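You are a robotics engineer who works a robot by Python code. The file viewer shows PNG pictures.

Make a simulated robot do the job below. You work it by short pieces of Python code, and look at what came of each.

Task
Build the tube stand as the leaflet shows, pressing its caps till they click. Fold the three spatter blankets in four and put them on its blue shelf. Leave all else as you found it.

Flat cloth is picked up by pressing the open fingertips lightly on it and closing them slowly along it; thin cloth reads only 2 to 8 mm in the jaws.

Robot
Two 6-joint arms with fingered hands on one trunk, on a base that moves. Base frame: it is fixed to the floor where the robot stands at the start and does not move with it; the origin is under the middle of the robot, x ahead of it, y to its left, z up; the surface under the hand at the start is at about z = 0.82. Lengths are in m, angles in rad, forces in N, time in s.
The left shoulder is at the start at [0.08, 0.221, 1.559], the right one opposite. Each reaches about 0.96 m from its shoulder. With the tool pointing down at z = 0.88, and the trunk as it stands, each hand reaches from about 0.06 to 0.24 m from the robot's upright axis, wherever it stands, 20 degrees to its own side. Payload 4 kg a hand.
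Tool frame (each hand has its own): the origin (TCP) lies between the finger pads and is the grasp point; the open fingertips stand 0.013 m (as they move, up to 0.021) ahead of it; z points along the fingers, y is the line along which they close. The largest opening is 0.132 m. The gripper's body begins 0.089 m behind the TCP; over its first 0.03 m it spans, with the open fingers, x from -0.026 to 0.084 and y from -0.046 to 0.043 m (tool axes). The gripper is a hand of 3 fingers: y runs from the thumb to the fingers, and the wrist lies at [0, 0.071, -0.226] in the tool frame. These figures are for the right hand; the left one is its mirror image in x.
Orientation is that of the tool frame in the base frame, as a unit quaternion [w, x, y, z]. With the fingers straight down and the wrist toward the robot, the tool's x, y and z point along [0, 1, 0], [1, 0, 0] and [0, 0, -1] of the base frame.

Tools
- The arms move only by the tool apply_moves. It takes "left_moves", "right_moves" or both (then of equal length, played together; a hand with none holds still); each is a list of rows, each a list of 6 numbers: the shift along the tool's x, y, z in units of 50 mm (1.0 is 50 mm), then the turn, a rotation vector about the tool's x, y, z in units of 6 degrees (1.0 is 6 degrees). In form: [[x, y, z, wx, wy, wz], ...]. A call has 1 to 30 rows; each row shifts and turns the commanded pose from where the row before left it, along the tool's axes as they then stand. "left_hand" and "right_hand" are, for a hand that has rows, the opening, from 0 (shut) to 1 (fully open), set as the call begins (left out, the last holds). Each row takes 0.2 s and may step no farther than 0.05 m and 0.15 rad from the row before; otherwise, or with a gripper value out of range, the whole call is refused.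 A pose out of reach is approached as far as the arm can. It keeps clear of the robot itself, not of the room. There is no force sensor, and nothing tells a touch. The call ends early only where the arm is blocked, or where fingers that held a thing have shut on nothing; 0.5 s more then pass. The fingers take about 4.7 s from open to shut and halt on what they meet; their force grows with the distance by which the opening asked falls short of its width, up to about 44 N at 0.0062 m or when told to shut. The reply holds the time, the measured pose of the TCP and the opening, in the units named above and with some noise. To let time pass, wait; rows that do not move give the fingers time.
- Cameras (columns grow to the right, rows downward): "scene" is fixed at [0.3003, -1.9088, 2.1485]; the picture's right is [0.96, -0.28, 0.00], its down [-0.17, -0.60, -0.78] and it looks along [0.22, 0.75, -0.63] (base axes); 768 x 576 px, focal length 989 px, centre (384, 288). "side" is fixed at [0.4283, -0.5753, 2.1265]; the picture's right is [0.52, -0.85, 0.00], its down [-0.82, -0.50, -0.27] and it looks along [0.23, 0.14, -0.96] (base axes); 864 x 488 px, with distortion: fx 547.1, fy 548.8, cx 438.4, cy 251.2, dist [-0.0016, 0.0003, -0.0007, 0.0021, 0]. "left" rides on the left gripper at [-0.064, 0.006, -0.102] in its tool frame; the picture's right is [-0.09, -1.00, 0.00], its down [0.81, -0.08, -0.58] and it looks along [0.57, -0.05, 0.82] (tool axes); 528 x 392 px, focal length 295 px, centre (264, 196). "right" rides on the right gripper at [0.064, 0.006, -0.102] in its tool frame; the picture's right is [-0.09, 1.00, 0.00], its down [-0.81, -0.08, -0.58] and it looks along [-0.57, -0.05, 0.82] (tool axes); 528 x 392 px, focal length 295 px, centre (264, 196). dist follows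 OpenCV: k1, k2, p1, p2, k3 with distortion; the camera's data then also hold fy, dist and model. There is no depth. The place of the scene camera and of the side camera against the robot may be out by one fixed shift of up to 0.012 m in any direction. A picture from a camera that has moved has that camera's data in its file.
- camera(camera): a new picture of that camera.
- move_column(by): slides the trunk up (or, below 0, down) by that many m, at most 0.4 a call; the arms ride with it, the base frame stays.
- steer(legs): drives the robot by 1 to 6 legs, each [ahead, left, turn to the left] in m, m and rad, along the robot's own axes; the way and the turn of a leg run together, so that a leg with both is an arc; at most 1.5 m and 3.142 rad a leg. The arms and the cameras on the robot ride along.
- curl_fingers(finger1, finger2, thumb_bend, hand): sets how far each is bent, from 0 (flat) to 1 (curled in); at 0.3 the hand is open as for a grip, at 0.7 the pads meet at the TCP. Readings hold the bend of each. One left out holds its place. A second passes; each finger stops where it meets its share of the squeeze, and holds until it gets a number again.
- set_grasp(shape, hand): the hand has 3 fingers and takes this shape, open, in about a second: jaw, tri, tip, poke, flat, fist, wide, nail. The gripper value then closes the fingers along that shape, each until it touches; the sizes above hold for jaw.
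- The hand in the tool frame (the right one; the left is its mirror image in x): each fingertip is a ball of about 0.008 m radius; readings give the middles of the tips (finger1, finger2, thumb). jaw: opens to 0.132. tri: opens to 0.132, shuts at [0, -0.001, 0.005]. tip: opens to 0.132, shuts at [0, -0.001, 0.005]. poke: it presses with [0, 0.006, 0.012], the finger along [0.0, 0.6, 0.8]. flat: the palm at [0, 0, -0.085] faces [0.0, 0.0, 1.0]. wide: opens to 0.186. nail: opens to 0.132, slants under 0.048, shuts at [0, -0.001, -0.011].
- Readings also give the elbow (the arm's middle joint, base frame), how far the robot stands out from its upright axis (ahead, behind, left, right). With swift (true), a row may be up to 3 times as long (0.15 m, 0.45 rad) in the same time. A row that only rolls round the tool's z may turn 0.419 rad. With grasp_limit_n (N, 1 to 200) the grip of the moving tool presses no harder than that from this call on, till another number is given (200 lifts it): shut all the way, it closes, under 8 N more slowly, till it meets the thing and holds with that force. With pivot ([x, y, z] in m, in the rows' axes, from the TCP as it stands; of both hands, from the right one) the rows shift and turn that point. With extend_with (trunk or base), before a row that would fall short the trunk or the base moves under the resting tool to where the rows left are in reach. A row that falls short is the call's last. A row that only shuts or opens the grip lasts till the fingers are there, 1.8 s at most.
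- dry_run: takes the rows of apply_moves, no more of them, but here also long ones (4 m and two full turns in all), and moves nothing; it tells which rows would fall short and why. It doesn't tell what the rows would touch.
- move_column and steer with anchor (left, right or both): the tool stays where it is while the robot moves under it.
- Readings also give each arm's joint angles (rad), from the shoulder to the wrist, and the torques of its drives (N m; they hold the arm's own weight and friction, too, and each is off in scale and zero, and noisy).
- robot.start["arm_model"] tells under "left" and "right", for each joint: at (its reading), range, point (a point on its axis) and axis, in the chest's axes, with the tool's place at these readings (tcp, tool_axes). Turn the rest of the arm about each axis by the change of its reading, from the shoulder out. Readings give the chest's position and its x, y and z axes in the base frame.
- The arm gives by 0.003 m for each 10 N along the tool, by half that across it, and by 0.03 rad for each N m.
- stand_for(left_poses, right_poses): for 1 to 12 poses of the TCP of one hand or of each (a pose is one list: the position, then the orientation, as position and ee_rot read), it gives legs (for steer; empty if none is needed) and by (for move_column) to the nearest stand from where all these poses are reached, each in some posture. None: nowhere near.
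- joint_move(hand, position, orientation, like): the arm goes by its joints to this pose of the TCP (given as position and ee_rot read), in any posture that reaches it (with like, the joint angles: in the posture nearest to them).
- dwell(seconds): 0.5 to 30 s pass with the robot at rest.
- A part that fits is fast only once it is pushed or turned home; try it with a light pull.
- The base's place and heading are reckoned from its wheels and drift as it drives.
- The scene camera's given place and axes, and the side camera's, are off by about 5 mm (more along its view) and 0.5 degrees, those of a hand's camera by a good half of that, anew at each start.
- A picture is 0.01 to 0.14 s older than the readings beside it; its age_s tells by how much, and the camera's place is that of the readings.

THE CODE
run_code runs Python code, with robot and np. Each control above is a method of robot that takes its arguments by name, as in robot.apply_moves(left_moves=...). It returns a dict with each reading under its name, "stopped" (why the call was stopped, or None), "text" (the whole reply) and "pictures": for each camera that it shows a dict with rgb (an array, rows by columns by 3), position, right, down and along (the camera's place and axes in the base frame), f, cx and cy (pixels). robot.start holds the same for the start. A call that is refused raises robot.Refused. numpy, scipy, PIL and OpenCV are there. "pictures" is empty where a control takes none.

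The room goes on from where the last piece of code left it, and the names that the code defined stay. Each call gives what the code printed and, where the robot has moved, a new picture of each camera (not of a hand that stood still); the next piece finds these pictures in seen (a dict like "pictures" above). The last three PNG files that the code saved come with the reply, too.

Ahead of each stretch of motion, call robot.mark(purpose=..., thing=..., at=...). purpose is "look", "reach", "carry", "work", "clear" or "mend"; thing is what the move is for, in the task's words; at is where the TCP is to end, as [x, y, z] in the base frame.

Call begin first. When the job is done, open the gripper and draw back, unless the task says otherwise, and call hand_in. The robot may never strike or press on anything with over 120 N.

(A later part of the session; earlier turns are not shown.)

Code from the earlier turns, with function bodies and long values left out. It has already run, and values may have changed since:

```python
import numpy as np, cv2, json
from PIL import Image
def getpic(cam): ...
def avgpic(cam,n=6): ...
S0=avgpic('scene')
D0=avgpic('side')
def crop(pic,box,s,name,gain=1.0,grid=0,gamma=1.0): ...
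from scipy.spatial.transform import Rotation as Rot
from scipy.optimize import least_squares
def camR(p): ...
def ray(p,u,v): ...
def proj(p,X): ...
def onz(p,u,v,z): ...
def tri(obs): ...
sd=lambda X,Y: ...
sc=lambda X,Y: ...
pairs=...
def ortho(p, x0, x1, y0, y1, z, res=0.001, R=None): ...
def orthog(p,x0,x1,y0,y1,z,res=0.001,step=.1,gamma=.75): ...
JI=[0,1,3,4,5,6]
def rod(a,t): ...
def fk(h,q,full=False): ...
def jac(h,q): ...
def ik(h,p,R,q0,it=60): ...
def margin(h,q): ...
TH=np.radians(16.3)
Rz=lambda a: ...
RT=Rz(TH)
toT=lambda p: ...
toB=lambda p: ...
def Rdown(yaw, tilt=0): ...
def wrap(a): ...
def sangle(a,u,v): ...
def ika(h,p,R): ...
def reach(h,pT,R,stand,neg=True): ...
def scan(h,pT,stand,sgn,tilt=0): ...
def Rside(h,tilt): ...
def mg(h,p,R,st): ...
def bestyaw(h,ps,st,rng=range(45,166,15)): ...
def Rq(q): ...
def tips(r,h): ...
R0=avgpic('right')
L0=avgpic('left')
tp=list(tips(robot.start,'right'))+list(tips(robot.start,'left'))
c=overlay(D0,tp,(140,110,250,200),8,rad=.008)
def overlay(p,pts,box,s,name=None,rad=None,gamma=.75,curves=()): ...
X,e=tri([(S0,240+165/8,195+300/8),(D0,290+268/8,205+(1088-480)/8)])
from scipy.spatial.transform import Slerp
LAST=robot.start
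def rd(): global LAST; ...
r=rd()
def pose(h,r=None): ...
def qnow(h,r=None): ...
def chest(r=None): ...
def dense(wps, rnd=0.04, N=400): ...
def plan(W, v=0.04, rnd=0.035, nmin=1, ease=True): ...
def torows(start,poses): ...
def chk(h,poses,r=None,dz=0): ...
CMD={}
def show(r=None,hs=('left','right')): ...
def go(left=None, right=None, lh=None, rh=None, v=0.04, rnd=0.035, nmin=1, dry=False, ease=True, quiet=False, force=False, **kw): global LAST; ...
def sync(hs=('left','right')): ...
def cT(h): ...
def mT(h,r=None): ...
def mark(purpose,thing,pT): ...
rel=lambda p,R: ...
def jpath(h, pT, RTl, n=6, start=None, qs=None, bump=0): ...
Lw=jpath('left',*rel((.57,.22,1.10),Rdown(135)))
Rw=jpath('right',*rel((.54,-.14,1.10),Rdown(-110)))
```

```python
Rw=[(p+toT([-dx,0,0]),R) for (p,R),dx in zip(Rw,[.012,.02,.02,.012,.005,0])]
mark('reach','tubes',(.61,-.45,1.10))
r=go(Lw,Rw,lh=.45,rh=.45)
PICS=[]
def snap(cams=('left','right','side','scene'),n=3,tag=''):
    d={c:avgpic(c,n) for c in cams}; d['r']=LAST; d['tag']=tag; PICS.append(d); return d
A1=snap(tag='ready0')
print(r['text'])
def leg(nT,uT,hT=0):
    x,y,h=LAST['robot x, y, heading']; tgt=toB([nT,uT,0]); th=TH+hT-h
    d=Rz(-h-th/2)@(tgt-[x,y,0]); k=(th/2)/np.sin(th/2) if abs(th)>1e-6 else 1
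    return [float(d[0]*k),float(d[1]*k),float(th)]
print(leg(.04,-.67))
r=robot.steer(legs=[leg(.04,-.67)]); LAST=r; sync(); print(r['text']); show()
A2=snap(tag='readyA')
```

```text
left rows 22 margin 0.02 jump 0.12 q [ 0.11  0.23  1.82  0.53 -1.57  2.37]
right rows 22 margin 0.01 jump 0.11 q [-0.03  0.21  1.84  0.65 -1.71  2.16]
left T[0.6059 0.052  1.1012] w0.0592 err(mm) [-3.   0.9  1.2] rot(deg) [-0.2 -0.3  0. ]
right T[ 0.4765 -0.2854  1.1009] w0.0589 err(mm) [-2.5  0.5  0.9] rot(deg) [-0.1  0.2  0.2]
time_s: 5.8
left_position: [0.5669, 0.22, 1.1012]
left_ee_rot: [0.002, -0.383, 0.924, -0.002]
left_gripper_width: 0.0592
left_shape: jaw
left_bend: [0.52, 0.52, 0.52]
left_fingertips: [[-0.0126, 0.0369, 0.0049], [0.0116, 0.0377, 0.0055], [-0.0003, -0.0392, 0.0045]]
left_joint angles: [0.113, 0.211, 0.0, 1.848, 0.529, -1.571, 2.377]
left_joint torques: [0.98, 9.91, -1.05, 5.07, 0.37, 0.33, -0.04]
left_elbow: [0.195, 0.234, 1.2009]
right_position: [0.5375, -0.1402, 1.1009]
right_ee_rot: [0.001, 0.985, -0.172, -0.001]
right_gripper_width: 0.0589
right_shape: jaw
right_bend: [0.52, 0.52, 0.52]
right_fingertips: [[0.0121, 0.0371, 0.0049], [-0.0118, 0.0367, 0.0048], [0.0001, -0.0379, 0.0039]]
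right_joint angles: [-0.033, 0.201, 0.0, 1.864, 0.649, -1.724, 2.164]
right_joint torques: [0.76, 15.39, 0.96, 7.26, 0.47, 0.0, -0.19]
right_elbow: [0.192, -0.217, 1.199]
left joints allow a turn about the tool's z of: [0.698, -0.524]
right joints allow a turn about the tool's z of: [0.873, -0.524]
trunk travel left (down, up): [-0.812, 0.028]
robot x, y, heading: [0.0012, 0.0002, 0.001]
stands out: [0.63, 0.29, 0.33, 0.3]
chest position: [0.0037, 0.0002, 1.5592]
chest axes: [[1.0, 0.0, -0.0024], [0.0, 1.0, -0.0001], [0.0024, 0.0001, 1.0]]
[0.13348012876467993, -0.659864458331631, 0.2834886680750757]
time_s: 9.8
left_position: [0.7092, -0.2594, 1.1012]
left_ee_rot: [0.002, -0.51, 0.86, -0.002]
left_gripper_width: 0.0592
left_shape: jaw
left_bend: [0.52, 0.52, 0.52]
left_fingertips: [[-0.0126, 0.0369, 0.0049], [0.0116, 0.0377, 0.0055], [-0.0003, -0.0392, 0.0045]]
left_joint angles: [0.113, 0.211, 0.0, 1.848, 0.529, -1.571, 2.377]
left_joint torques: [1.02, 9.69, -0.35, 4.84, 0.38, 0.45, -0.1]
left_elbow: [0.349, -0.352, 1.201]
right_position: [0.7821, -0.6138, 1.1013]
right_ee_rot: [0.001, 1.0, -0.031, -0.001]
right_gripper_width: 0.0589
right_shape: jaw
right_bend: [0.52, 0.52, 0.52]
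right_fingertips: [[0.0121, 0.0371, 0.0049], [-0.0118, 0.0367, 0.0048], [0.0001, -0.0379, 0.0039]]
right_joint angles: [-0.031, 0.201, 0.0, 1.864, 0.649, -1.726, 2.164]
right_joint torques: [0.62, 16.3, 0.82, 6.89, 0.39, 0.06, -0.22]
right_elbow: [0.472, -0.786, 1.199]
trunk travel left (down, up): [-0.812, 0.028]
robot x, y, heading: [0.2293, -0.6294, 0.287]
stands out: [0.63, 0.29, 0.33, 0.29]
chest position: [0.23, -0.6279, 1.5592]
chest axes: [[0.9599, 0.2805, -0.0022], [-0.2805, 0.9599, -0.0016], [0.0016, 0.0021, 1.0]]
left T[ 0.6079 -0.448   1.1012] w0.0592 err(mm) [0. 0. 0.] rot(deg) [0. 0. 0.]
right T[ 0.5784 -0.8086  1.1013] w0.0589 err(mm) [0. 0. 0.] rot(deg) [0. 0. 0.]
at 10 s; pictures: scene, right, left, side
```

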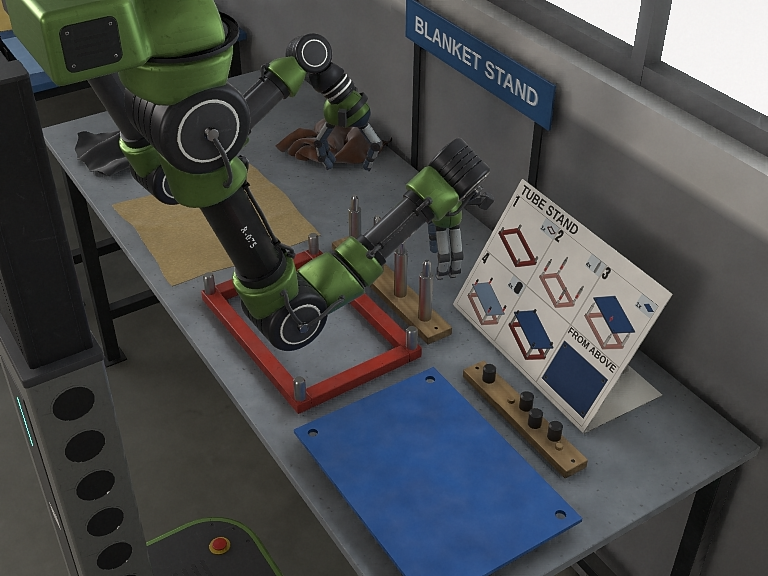

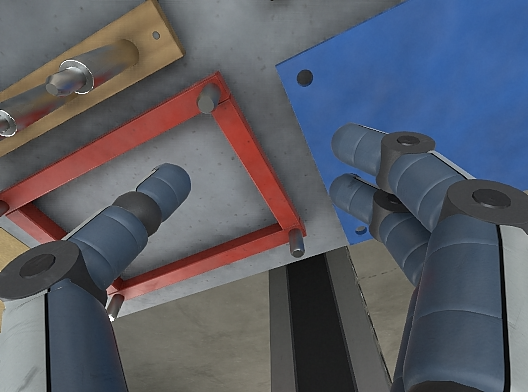

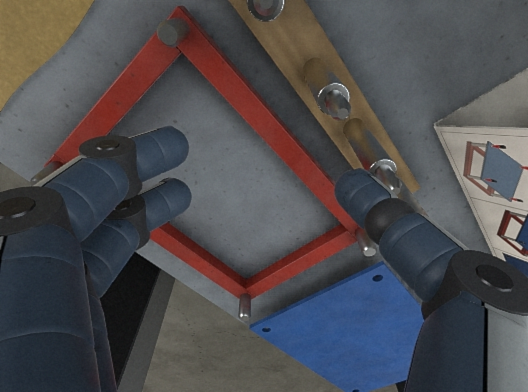

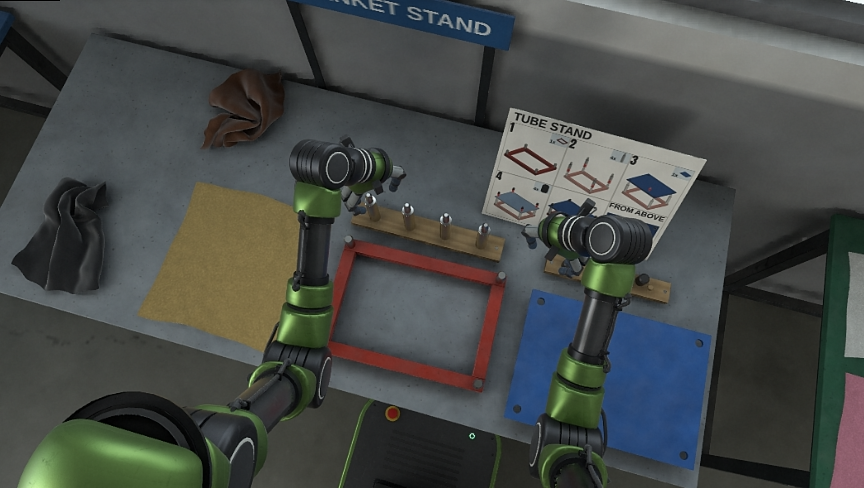

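```python
def orthoT(p,n0,n1,u0,u1,z,res=0.001):
    us=u1-(np.arange(int(round((u1-u0)/res)))+.5)*res; ns=n1-(np.arange(int(round((n1-n0)/res)))+.5)*res
    U,N=np.meshgrid(us,ns); Pw=toB(np.stack([N.ravel(),U.ravel(),np.full(N.size,z)],1))
    uv=proj(p,Pw)-.5; uv[((Pw-p['position'])@p['along'])<.02]=-99
    return cv2.remap(p['rgb'],uv[:,0].reshape(N.shape).astype(np.float32),uv[:,1].reshape(N.shape).astype(np.float32),cv2.INTER_CUBIC)
def og(p,n0,n1,u0,u1,z,res=0.001,step=.05,gamma=.7,name=None):
    a=orthoT(p,n0,n1,u0,u1,z,res); a=(255*(a/255.)**gamma).astype(np.uint8).copy()
    for x in np.arange(np.ceil(n0/step)*step,n1,step):
        r_=int((n1-x)/res); cv2.putText(a,'%.2f'%x,(2,r_+4),0,.4,(255,255,0),1)
        for y in np.arange(np.ceil(u0/step)*step,u1,step): cv2.circle(a,(int((u1-y)/res),r_),1,(0,255,255),-1)
    for y in np.arange(np.ceil(u0/step)*step,u1,step): cv2.putText(a,'%.2f'%y,(int((u1-y)/res)-18,12),0,.38,(255,255,0),1)
    if name: Image.fromarray(a).save(name)
    return a
def sv(a,name): Image.fromarray(a).save(name)
sv(np.vstack([np.hstack([og(p,.2,.8,-.8,-.1,.821) for p in (R0,A1['right'])]),np.hstack([og(p,.2,.8,-.3,.4,.821) for p in (L0,A1['left'])])]),'a.png')
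crop(A2['right'],(0,0,528,392),2.5,'b.png',gamma=.75); crop(A2['left'],(0,0,528,392),2.5,'c.png',gamma=.7)
```

```text
at 10 s; pictures: a.png, b.png, c.png
```

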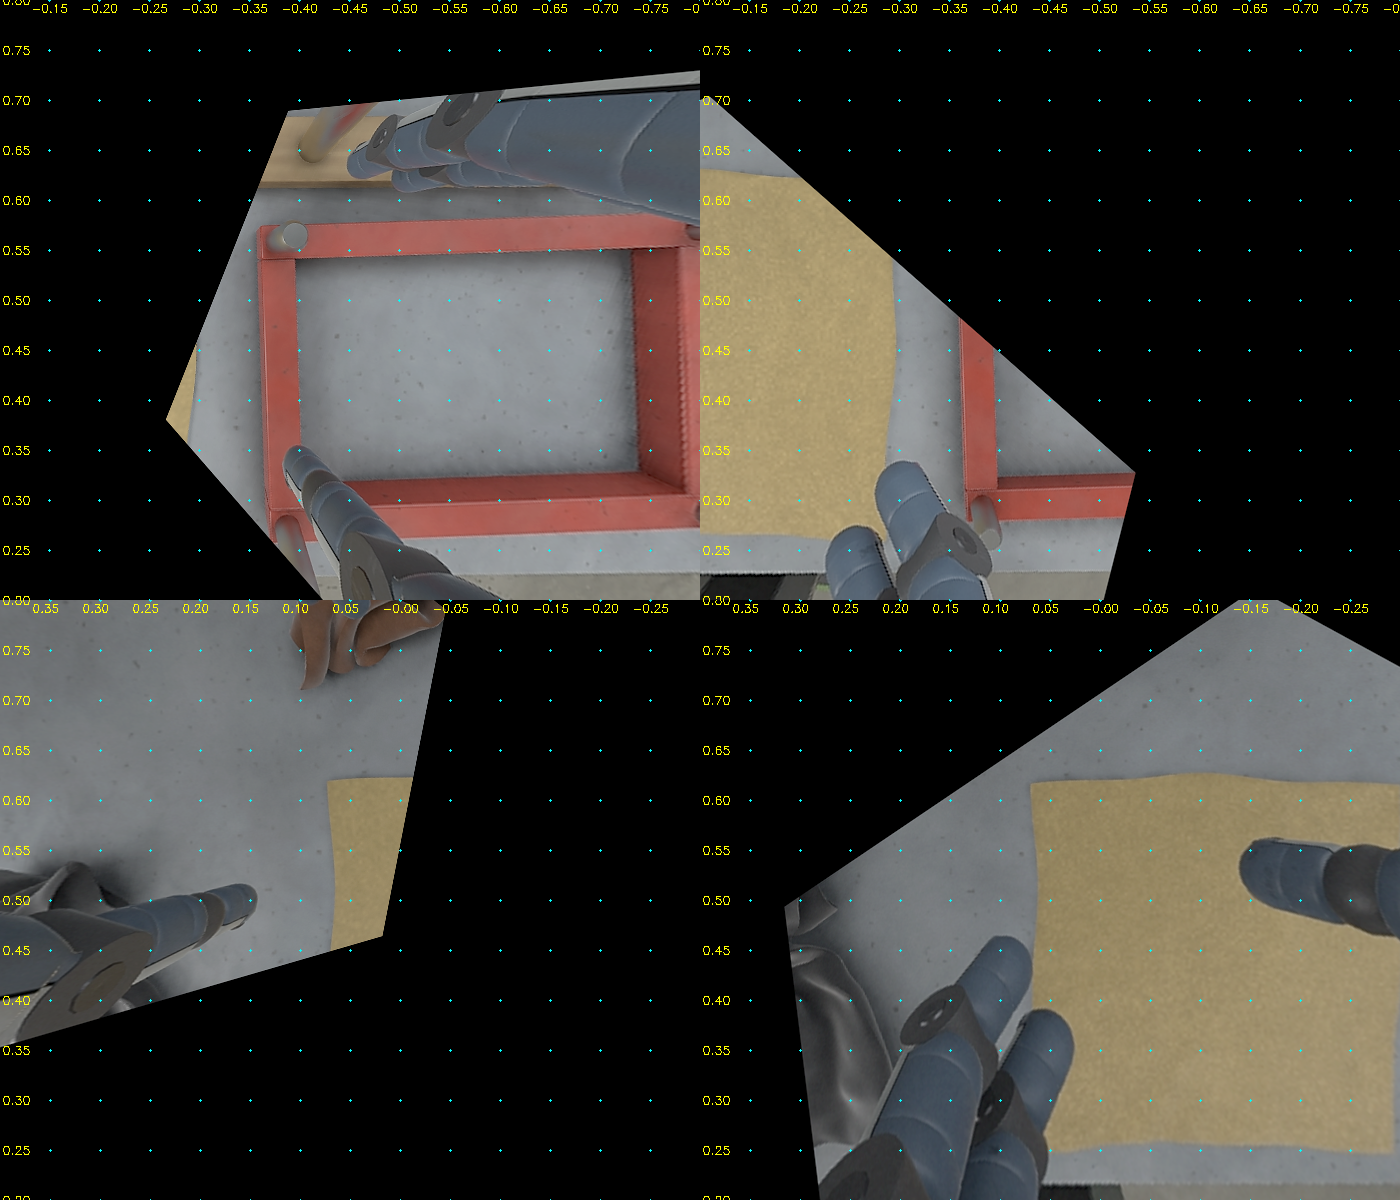

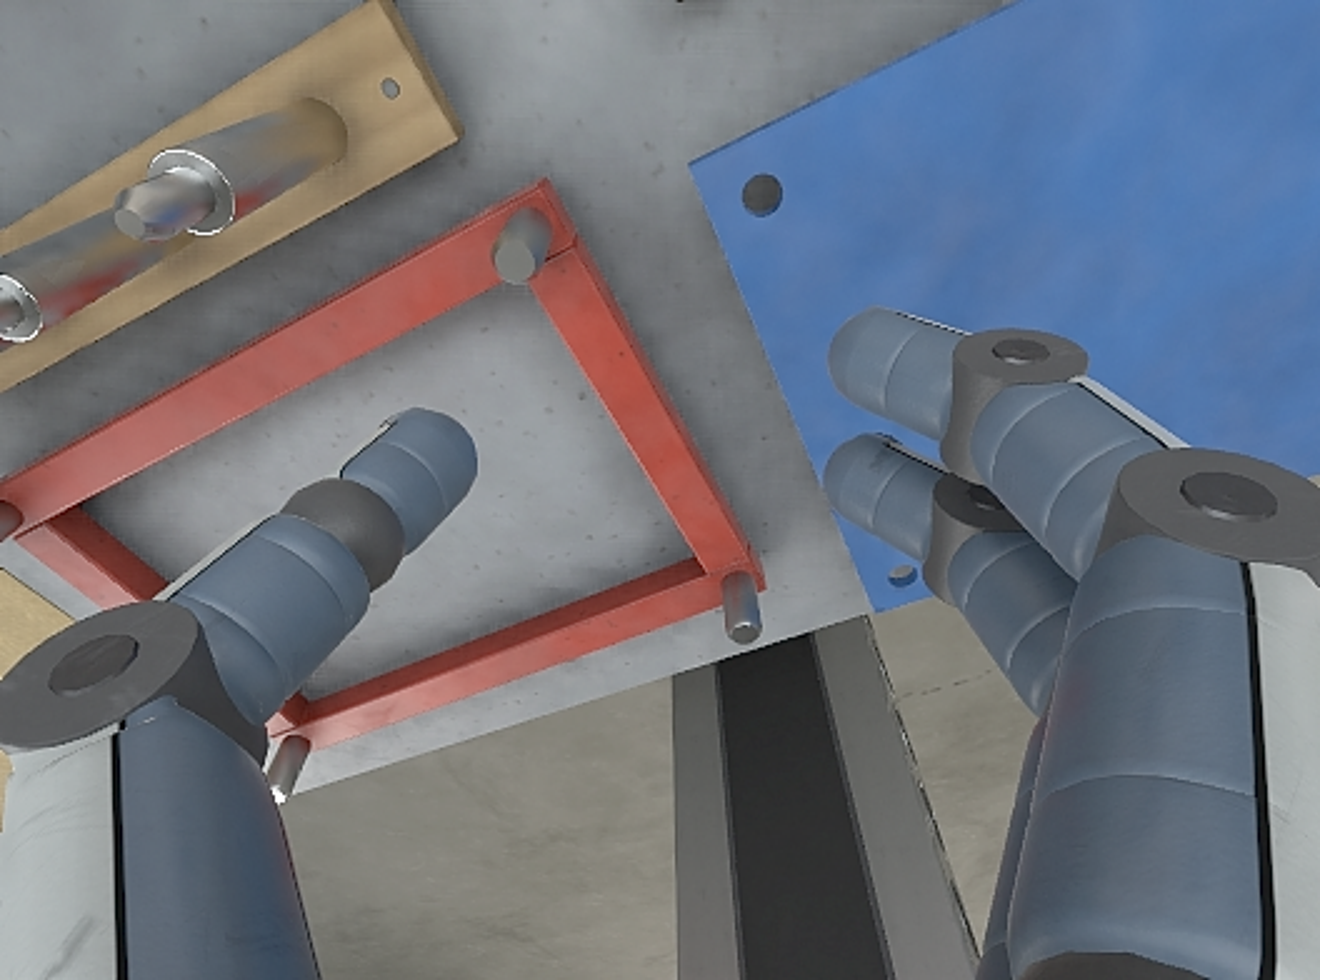

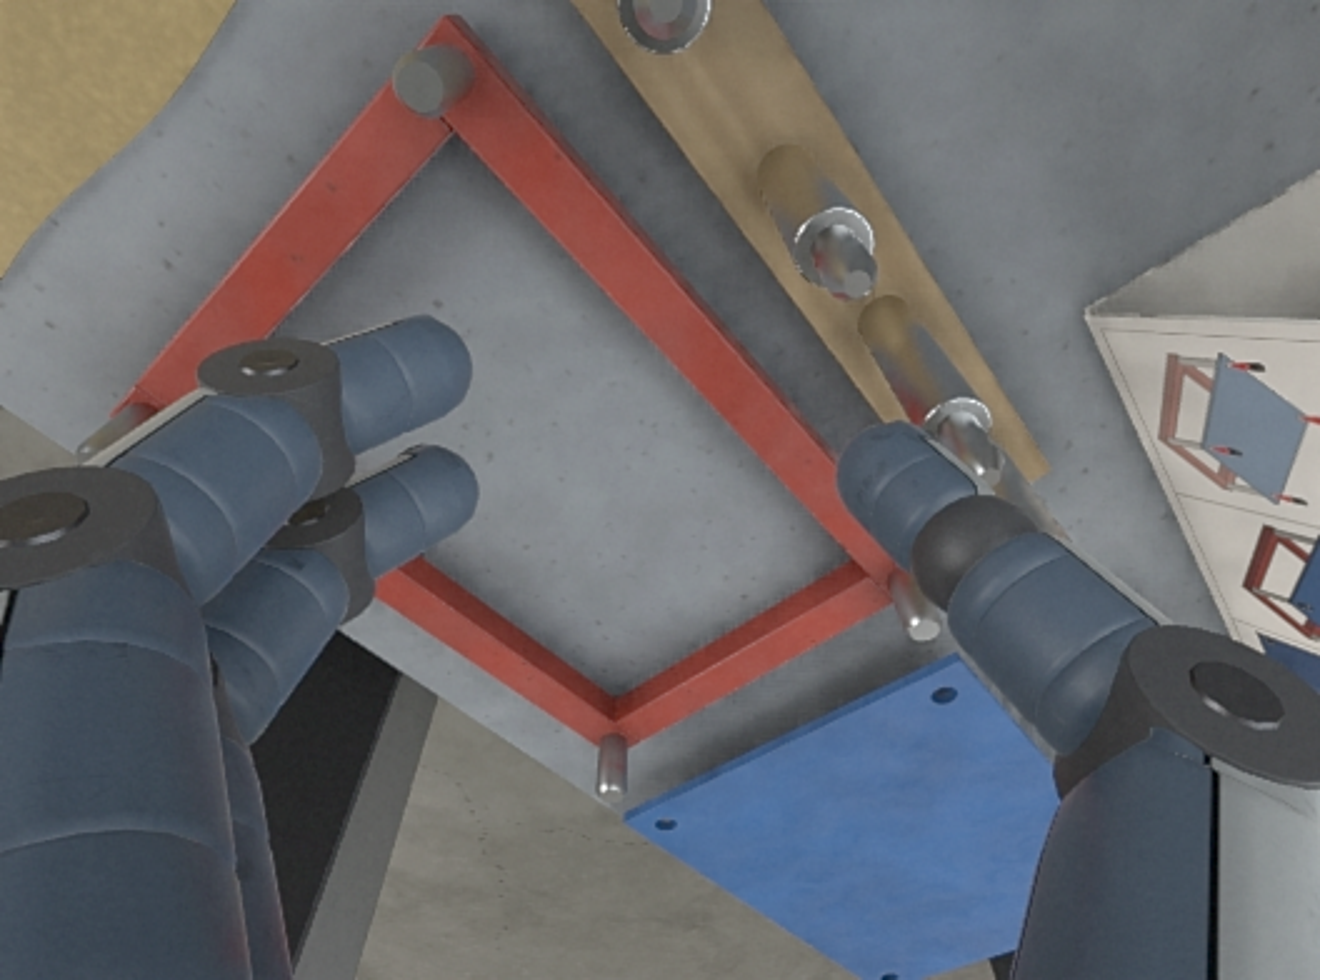

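```python
from scipy import ndimage as ndi
VIEWS={}
def addview(name,pic,cam,stand,r=None): VIEWS[name]=dict(pic=pic,cam=cam,stand=stand,r=r)
addview('S0',S0,'scene',0); addview('D0',D0,'side',0); addview('R0',R0,'right',0,robot.start); addview('L0',L0,'left',0,robot.start)
addview('R1',A1['right'],'right',0,A1['r']); addview('L1',A1['left'],'left',0,A1['r']); addview('R2',A2['right'],'right',1,A2['r']); addview('L2',A2['left'],'left',1,A2['r'])
addview('D2',A2['side'],'side',0)
CAL={c:np.zeros(6) for c in ('left','right','scene','side')}; DRIFT={0:np.zeros(3),1:np.zeros(3)}; VN={}
C0=toB([.45,-.56,0])
def corr(pic,cam,stand=None,cal=None,drift=None,vn=None):
    cal=cal or CAL; drift=drift or DRIFT
    R=camR(pic); p=np.array(pic['position'],float); x=cal[cam]+(0 if vn is None else vn)
    p=p+R@x[:3]; R=R@Rot.from_rotvec(x[3:]).as_matrix()
    if stand is not None and cam in('left','right'):
        d=drift[stand]; p=C0+Rz(d[2])@(p-C0)+[d[0],d[1],0]; R=Rz(d[2])@R
    q=dict(pic); q.update(position=p,right=R[:,0],down=R[:,1],along=R[:,2]); return q
def V(n): v=VIEWS[n]; return corr(v['pic'],v['cam'],v['stand'],vn=VN.get(n))
def prep(n,box,z,res=.001):
    a=orthoT(V(n),*box,z,res).astype(np.float32); g=a.mean(2)+1
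    sat=(a.max(2)-a.min(2))/g
    ok=(g>45)&(sat<.17)
    lg=np.log(g); hp=ndi.gaussian_filter(lg,1.0)-ndi.gaussian_filter(lg,3.5)
    ok&=ndi.gaussian_gradient_magnitude(lg,2.5)<.022
    ok=ndi.binary_erosion(ok,iterations=4)
    return np.clip(hp,-.06,.03)*ok,ok
def match(a,b,box=(.235,.9,-1.0,.3),z=.821,W=18,SR=10,thr=.55):
    A,oa=prep(a,box,z); B,ob=prep(b,box,z); out=[]
    for i in range(W+SR,A.shape[0]-W-SR,20):
        for j in range(W+SR,A.shape[1]-W-SR,20):
            if (oa[i-W:i+W,j-W:j+W]&ob[i-W:i+W,j-W:j+W]).mean()<.8: continue
            m=cv2.matchTemplate(B[i-W-SR:i+W+SR,j-W-SR:j+W+SR],A[i-W:i+W,j-W:j+W],cv2.TM_CCOEFF_NORMED)
            y,x=np.unravel_index(m.argmax(),m.shape)
            if m.max()<thr or min(x,y)==0 or max(x,y)==2*SR: continue
            sp=lambda l,c,r_:.5*(l-r_)/(l-2*c+r_)
            dy=y-SR+sp(*m[y-1:y+2,x]); dx=x-SR+sp(*m[y,x-1:x+2])
            Pa=np.array([box[1]-i*.001,box[3]-j*.001,z]); Pb=Pa-[dy*.001,dx*.001,0]
            out.append((a,b,proj(V(a),toB(Pa)),proj(V(b),toB(Pb)),Pa,Pb-Pa,m.max()))
    return out
MATCH=[]
for a,b in [('R0','R1'),('R0','L2'),('R0','R2'),('L2','R2'),('L0','L1'),('R1','L2'),('L1','L2'),('R0','D0'),('L2','D0'),('R2','D0'),('L0','D2'),('L1','D2'),('R0','S0'),('L2','S0'),('R2','S0')]:
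    m=match(a,b); 
    if m:
        d=np.array([x[5] for x in m]); md=np.median(d,0); k=np.linalg.norm(d-md,axis=1)<.004
        print(a,b,len(m),k.sum(),1000*md,1000*d[k].std(0))
        if k.sum()>=3: MATCH+=[x for x,kk in zip(m,k) if kk]
    else: print(a,b,0)
ims=[]
for n in ('L2','R2'):
    v=VIEWS[n]; h=v['cam']; box=(120,110,400,250)
    ims.append(overlay(V(n),tips(v['r'],h),box,4.5,rad=.008))
sv(np.vstack(ims),'a.png')
crop(A1['right'],(0,0,528,392),2.5,'b.png',gamma=.75); crop(A1['left'],(0,0,528,392),2.5,'c.png',gamma=.7)
```

```text
R0 R1 9 9 [4.1619 0.4222 0.    ] [0.1402 0.242  0.    ]
R0 L2 76 69 [-0.8279 -1.9931  0.    ] [1.3776 1.3529 0.    ]
R0 R2 37 37 [4.2543 0.7948 0.    ] [0.4912 0.4743 0.    ]
L2 R2 32 32 [6.4914 3.6769 0.    ] [0.8577 0.8385 0.    ]
L0 L1 20 20 [-2.1006 -2.5897  0.    ] [0.3122 0.457  0.    ]
R1 L2 8 8 [-1.3627  2.6589  0.    ] [0.6457 0.4875 0.    ]
L1 L2 2 2 [6.3457 9.0586 0.    ] [0.0885 0.1496 0.    ]
R0 D0 110 110 [1.3806 2.8266 0.    ] [0.5533 0.7362 0.    ]
L2 D0 92 84 [1.3727 4.8904 0.    ] [1.7392 1.1424 0.    ]
R2 D0 49 49 [-3.4244  1.4789  0.    ] [0.5241 0.3784 0.    ]
L0 D2 129 119 [ 0.0149 -0.3019  0.    ] [1.5515 1.4428 0.    ]
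L1 D2 64 64 [3.9145 4.0171 0.    ] [1.1997 0.8899 0.    ]
R0 S0 23 23 [2.4331 8.8139 0.    ] [0.448  0.4465 0.    ]
L2 S0 0
R2 S0 32 32 [-2.0831  8.5614  0.    ] [0.525  0.6415 0.    ]
at 10 s; pictures: a.png, b.png, c.png
```

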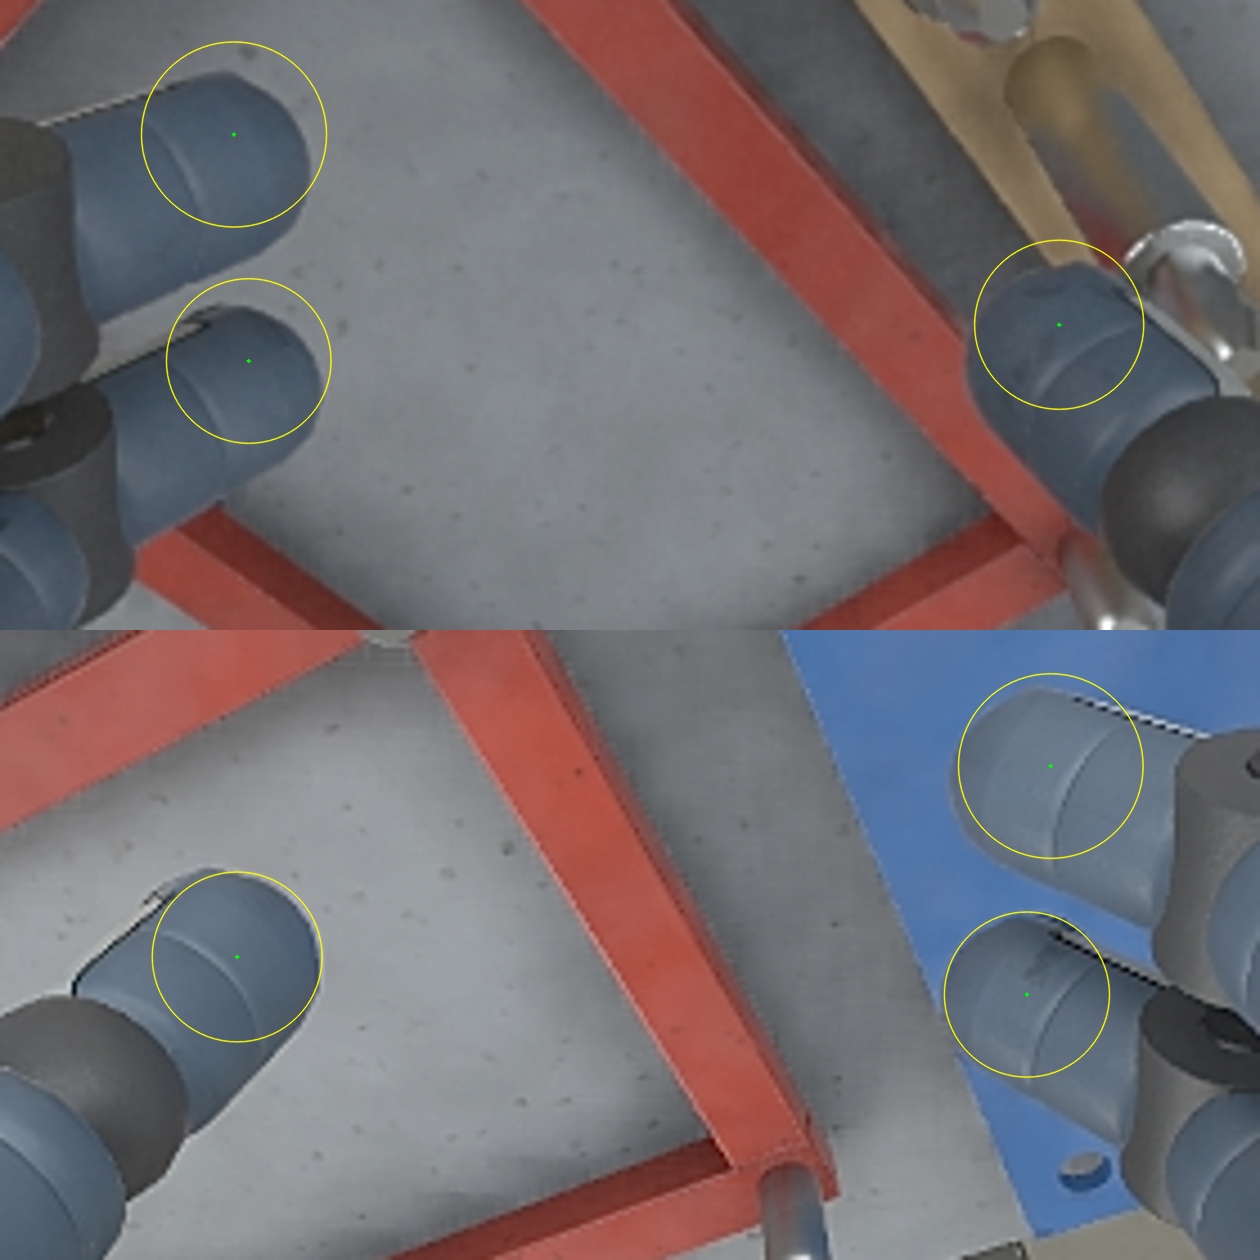

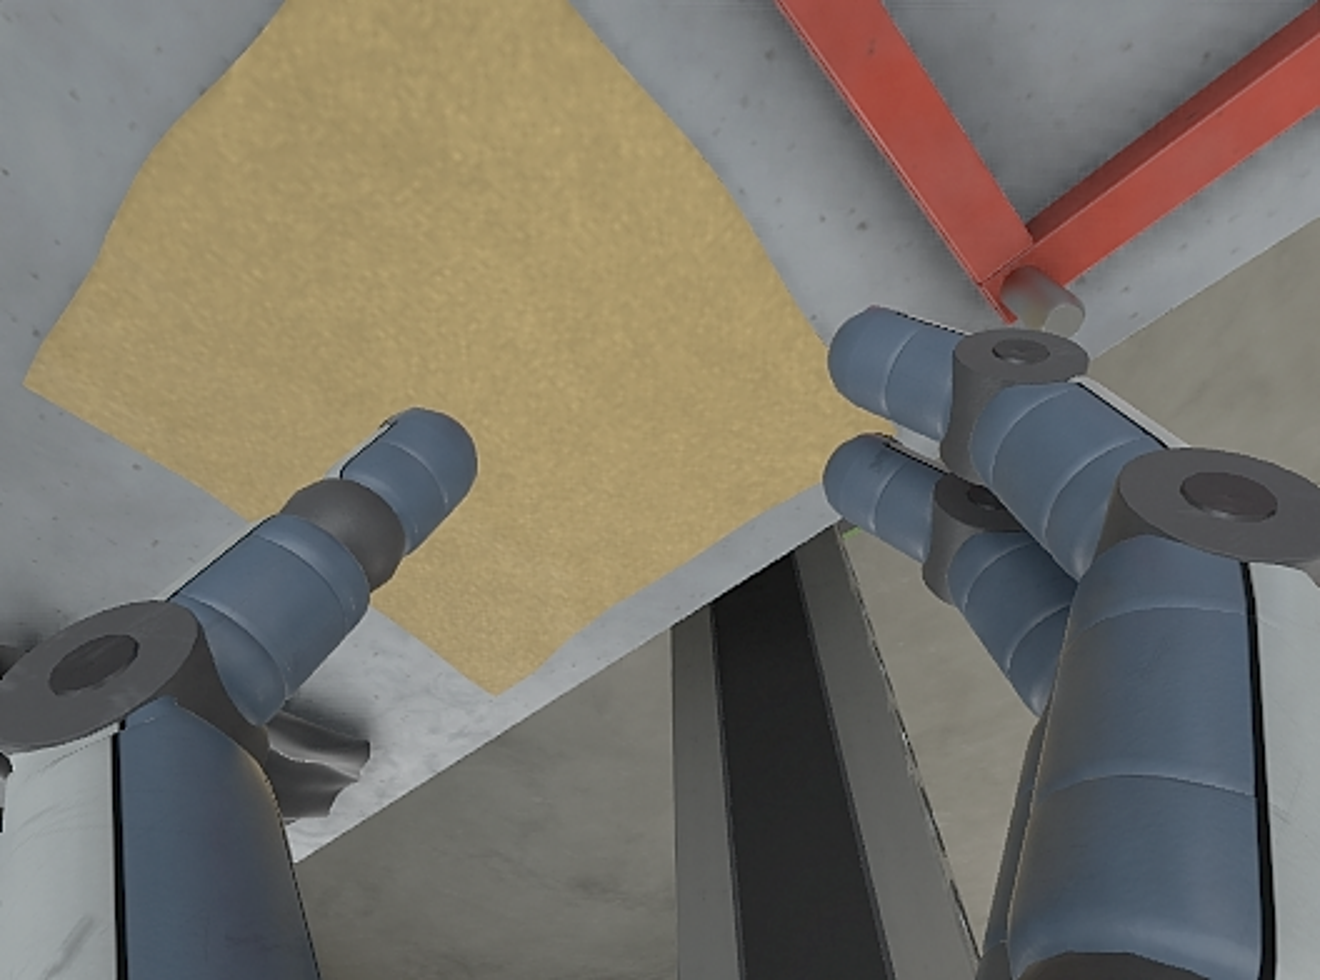

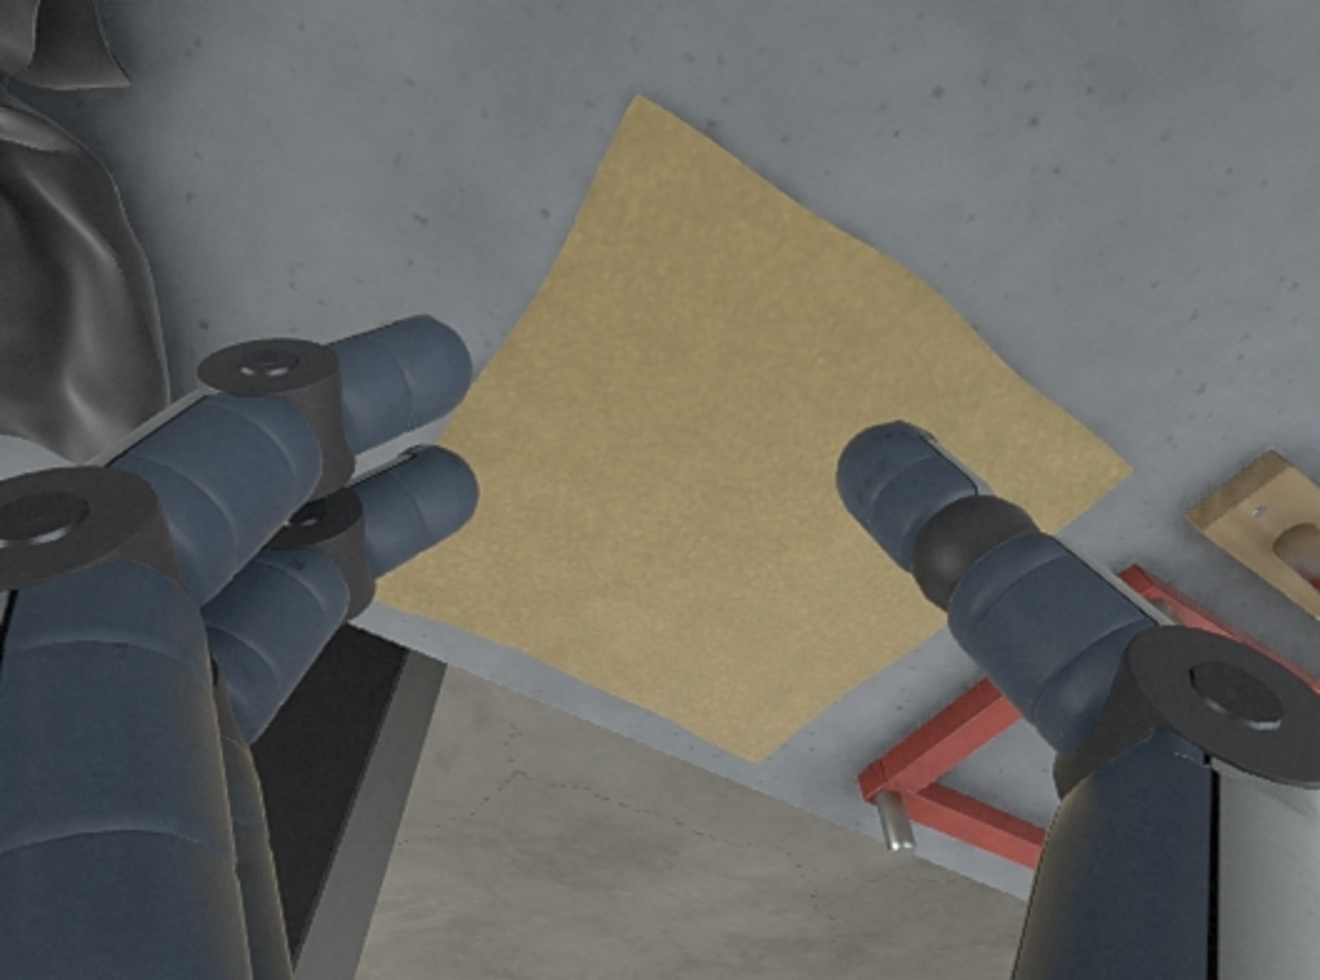

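```python
OBS=[]  # (point, view, u, v, sigma px)
for k,(a,b) in pairs.items():
    if k in('frNR','frNL'): continue
    OBS.append((k,'D0',*sd(*a)[1:],.5)); OBS.append((k,'S0',*sc(*b)[1:],.5))
OBS+=[('hFR','D0',*sd(1198,519)[1:],.5),('hFR','S0',560.5,514.5,.7),('pinFL','S0',*sc(399,196)[1:],.5),('sFR','D0',*sd(1235,496)[1:],.5),('sFR','S0',582,518,1)]
def ob(view,s,box=(0,0),sig=.6,**kw):
    for k,(X,Y) in kw.items(): OBS.append((k,view,box[0]+X/s,box[1]+Y/s,sig))
ob('R2',2.5,pinFR=(516,260),pinNR=(743,632),t4=(130,222),hFL=(762,194),scr1=(391,87),hNL=(902,575),sFL=(688,164))
ob('L2',2.5,pinFL=(419,87),t2=(858,283),pinFR=(924,628),pinNR=(611,790),hFL=(944,694),hNL=(666,823),t3=(988,470))
ob('R0',2.5,pinFL=(841,214)); ob('R1',2.5,pinNL=(1065,318))
TIPOBS=[]
for n,pk in (('L2',[(219,165),(240,387),(1051,348)]),('R2',[(1042,150),(1026,367),(235,323)])):
    v=VIEWS[n]; h=v['cam']; g=1 if h=='right' else -1; w=v['r'][h+'_gripper_width']/2+.008
    p,R=pose(h,v['r'])
    for t,(X,Y) in zip([(g*.012,w-.0003,.005),(-g*.012,w-.0003,.005),(0,-w-.0008,.0042)],pk): TIPOBS.append((n,p+R@t,120+X/4.5,110+Y/4.5))
def onzv(p,uv,z):
    uv=np.array(uv,float)
    if 'dist' in p:
        K=np.array([[p['f'],0,p['cx']],[0,p['fy'],p['cy']],[0,0,1]]); xy=cv2.undistortPoints(uv[:,None,:],K,np.array(p['dist']))[:,0]
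    else: xy=(uv-[p['cx'],p['cy']])/p['f']
    d=np.c_[xy,np.ones(len(xy))]@camR(p).T; return p['position']+d*((z-p['position'][2])/d[:,2])[:,None]
ZT=.821; PTS={}; REF=1; ZPRIOR=(.821,.004)
def BA(verbose=True):
    global ZT
    cams=list(CAL); stands=[s for s in DRIFT if s!=REF]; hv=[n for n,v in VIEWS.items() if v['cam'] in('left','right')]
    names=sorted({o[0] for o in OBS if sum(1 for q in OBS if q[0]==o[0])>1})
    for k in names:
        if k not in PTS: PTS[k]=tri([(V(o[1]),o[2],o[3]) for o in OBS if o[0]==k])[0]
    G={}
    for m in MATCH: G.setdefault((m[0],m[1]),[]).append(m)
    G={k:(np.array([m[2] for m in v]),np.array([m[3] for m in v])) for k,v in G.items()}
    x0=np.r_[np.concatenate([CAL[c] for c in cams]),np.concatenate([DRIFT[s] for s in stands]),np.concatenate([VN.get(n,np.zeros(6)) for n in hv]),ZT]
    def unp(x):
        i=0; cal={};dr={REF:np.zeros(3)};vn={}
        for c in cams: cal[c]=x[i:i+6]; i+=6
        for s in stands: dr[s]=x[i:i+3]; i+=3
        for n in hv: vn[n]=x[i:i+6]; i+=6
        return cal,dr,vn,x[i]
    OB={k:[o for o in OBS if o[0]==k] for k in names}
    def res(x,det=False):
        cal,dr,vn,z=unp(x); C={n:corr(v['pic'],v['cam'],v['stand'],cal,dr,vn.get(n)) for n,v in VIEWS.items()}; out=[]; info={}
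        for (a,b),(ua,ub) in G.items():
            d=(onzv(C[a],ua,z)-onzv(C[b],ub,z))[:,:2]; sg=.0007*max(1,np.sqrt(len(ua)/25)); out.append((d/sg).ravel()); info[(a,b)]=np.round(1000*np.r_[d.mean(0),d.std(0)],2)
        for k in names:
            A=np.zeros((3,3)); bb=np.zeros(3); rs=[]
            for o in OB[k]:
                p0,d=ray(C[o[1]],o[2],o[3]); w=C[o[1]]['f']/np.linalg.norm(PTS[k]-p0)/o[4]; M=(np.eye(3)-np.outer(d,d))*w; A+=M@M; bb+=M@M@p0; rs.append((M,p0))
            X=np.linalg.solve(A,bb); e=[M@(X-p0) for M,p0 in rs]; out+=e
            if det: PTS[k]=X; info[k]=(toT(X),{o[1]:round(float(np.linalg.norm(ee)*o[4]),1) for o,ee in zip(OB[k],e)})
        for n,X,u,v in TIPOBS:
            e=proj(corr(VIEWS[n]['pic'],VIEWS[n]['cam'],None,cal),X)-[u,v]; out.append(e/1.5); info[('tip',n,round(u))]=e
        for c in cams:
            s=[.002,.002,.003,.005,.005,.005] if c in('left','right') else [.009,.009,.012,.009,.009,.009]
            out.append(cal[c]/s)
        for s in stands: out.append(dr[s]/[.01,.01,.01])
        for n in hv: out.append(vn[n]/[.0004,.0004,.0004,.001,.001,.001])
        out.append([(z-ZPRIOR[0])/ZPRIOR[1]])
        return info if det else np.concatenate(out)
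    s=least_squares(res,x0,loss='soft_l1',f_scale=1.5,x_scale=.001,max_nfev=15)
    cal,dr,vn,ZT=unp(s.x); CAL.update(cal); DRIFT.update(dr); VN.update(vn); info=res(s.x,True)
    if verbose:
        for k,v in info.items(): print(k,v)
    print('ZT',ZT,'cost',s.cost)
    for c in cams: print(c,np.round(1000*CAL[c][:3],1),np.round(np.degrees(CAL[c][3:]),2))
    print(DRIFT)
import time; t=time.time(); BA(); print(time.time()-t)
```

```text
('R0', 'R1') [-0.02 -0.11  0.1   0.2 ]
('R0', 'L2') [-0.    0.01  0.22  0.26]
('R0', 'R2') [ 0.01 -0.02  0.11  0.19]
('L2', 'R2') [ 0.   -0.07  0.19  0.23]
('L0', 'L1') [-0.01 -0.    0.14  0.24]
('R1', 'L2') [-0.01 -0.11  0.11  0.14]
('R0', 'D0') [-0.02  0.02  0.22  0.2 ]
('L2', 'D0') [-0.02  0.04  0.24  0.24]
('R2', 'D0') [-0.01 -0.05  0.17  0.22]
('L0', 'D2') [0.01 0.   0.27 0.24]
('L1', 'D2') [0.   0.   0.19 0.23]
('R0', 'S0') [-0.04  0.04  0.17  0.17]
('R2', 'S0') [-0.01  0.02  0.13  0.24]
c1 (array([ 0.6468, -0.8873,  0.8692]), {'D0': 0.1, 'S0': 0.1})
c2 (array([ 0.6592, -0.981 ,  0.8693]), {'D0': 0.0, 'S0': 0.0})
c3 (array([ 0.6462, -1.0225,  0.8678]), {'D0': 0.1, 'S0': 0.1})
c4 (array([ 0.6558, -1.0663,  0.8678]), {'D0': 0.1, 'S0': 0.1})
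hFL (array([ 0.5415, -0.8442,  0.8601]), {'D0': 0.3, 'S0': 0.2, 'R2': 0.4, 'L2': 0.2})
hFR (array([ 0.5399, -1.2149,  0.8597]), {'D0': 0.1, 'S0': 0.1})
hNL (array([ 0.2913, -0.8429,  0.8597]), {'D0': 0.0, 'S0': 0.1, 'R2': 0.1, 'L2': 0.1})
leafL (array([ 0.7312, -0.6595,  0.8269]), {'D0': 0.4, 'S0': 0.3})
leafR (array([ 0.7179, -1.0785,  0.8258]), {'D0': 0.2, 'S0': 0.1})
peg1 (array([ 0.6458, -0.9557,  0.8451]), {'D0': 0.1, 'S0': 0.1})
peg2 (array([ 0.6448, -1.0916,  0.847 ]), {'D0': 0.1, 'S0': 0.1})
pinFL (array([ 0.5618, -0.37  ,  0.8947]), {'S0': 0.1, 'L2': 0.2, 'R0': 0.1})
pinFR (array([ 0.57  , -0.7401,  0.8931]), {'D0': 0.4, 'S0': 0.7, 'R2': 0.7, 'L2': 0.2})
pinNL (array([ 0.3123, -0.3769,  0.8936]), {'D0': 0.5, 'S0': 0.6, 'R1': 0.8})
pinNR (array([ 0.3206, -0.7443,  0.8925]), {'D0': 0.5, 'S0': 0.6, 'R2': 0.3, 'L2': 0.8})
sFL (array([ 0.5668, -0.8201,  0.8586]), {'D0': 0.6, 'S0': 0.5, 'R2': 0.1})
sFR (array([ 0.5643, -1.2395,  0.8607]), {'D0': 0.1, 'S0': 0.4})
sNL (array([ 0.2673, -0.8191,  0.8607]), {'D0': 0.3, 'S0': 0.2})
scr1 (array([ 0.6466, -0.7155,  0.842 ]), {'D0': 0.2, 'S0': 0.3, 'R2': 0.4})
scr2 (array([ 0.6467, -0.8512,  0.8406]), {'D0': 0.1, 'S0': 0.1})
scr3 (array([ 0.645 , -1.128 ,  0.8417]), {'D0': 0.2, 'S0': 0.1})
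t1 (array([ 0.649 , -0.4056,  0.9815]), {'D0': 0.4, 'S0': 0.4})
t2 (array([ 0.6475, -0.4956,  0.9832]), {'D0': 0.7, 'S0': 0.8, 'L2': 0.2})
t3 (array([ 0.6478, -0.5844,  0.9823]), {'D0': 0.3, 'S0': 0.2, 'L2': 0.2})
t4 (array([ 0.647 , -0.6741,  0.9837]), {'D0': 0.2, 'S0': 0.2, 'R2': 0.1})
('tip', 'L2', 169) [-0.6091 -1.3853]
('tip', 'L2', 173) [-0.1234  0.5238]
('tip', 'L2', 354) [0.7068 0.4856]
('tip', 'R2', 352) [-0.6295 -2.8358]
('tip', 'R2', 348) [-1.1252 -0.817 ]
('tip', 'R2', 172) [-1.1892  1.1413]
ZT 0.8215433954012415 cost 45.370268127756304
left [ 0.2 -1.7  2.5] [ 0.21  0.1  -0.02]
right [ 0.6 -0.5 -0.9] [-0.21  0.04  0.2 ]
scene [-5.8  5.5  2. ] [0.03 0.31 0.07]
side [-0.7  2.5  0.5] [0.18 0.16 0.3 ]
{0: array([ 0.0024,  0.0027, -0.0076]), 1: array([0., 0., 0.])}
2.032892942428589
at 10 s; pictures: none, as the robot has not moved
```

```python
def circ(cT_,r,axis=(0,0,1),n=48):
    a=np.array(axis,float); a/=np.linalg.norm(a); e1=np.cross(a,[0,1,0]); e1/=np.linalg.norm(e1); e2=np.cross(a,e1); t=np.linspace(0,2*np.pi,n+1)[:,None]
    return toB(np.array(cT_)+r*(np.cos(t)*e1+np.sin(t)*e2))
def rectpins(c,a,A=.25,B=.37):
    return {k:np.array(c)+Rz(a)[:2,:2]@[sx*A/2,sy*B/2] for k,(sx,sy) in dict(FL=(1,1),FR=(1,-1),NL=(-1,1),NR=(-1,-1)).items()}
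s=least_squares(lambda x:np.concatenate([(rectpins(x[:2],x[2])[k]-toT(PTS['pin'+k])[:2])*w for k,w in (('FL',3),('FR',2),('NL',1),('NR',1))]),[.44,-.56,0]); FRM=s.x; PIN=rectpins(FRM[:2],FRM[2]); print(FRM,PIN)
TUB={1:(.6475,-.4055),2:(.6475,-.4952),3:(.6473,-.5847),4:(.647,-.6742)}
def tubec(c,z0): return [circ((*c,z0),.0125),circ((*c,z0+.11),.0125),circ((*c,z0+.11),.008),circ((*c,z0+.134),.008),circ((*c,z0+.142),.0035)]
def pinc(c): return [circ((*c,.8465),.01),circ((*c,.887),.01),circ((*c,.893),.008)]
cv=sum([tubec(c,.8415) for c in TUB.values()],[])+sum([pinc(c) for c in PIN.values()],[])
a=overlay(V('R2'),[],(0,20,260,150),5,curves=cv); b=overlay(V('L2'),[],(140,0,400,140),5,curves=cv)
sv(np.vstack([a,b]),'a.png')
a=overlay(V('R0'),[],(280,10,528,130),5,curves=cv); b=overlay(V('S0'),[],(296,190,451,300),8,curves=cv)
sv(np.vstack([a,b]),'b.png')
```

```text
[ 0.441  -0.5578  0.0223] {'FL': array([ 0.5618, -0.37  ]), 'FR': array([ 0.5701, -0.7399]), 'NL': array([ 0.3119, -0.3756]), 'NR': array([ 0.3202, -0.7455])}
at 10 s; pictures: a.png, b.png
```

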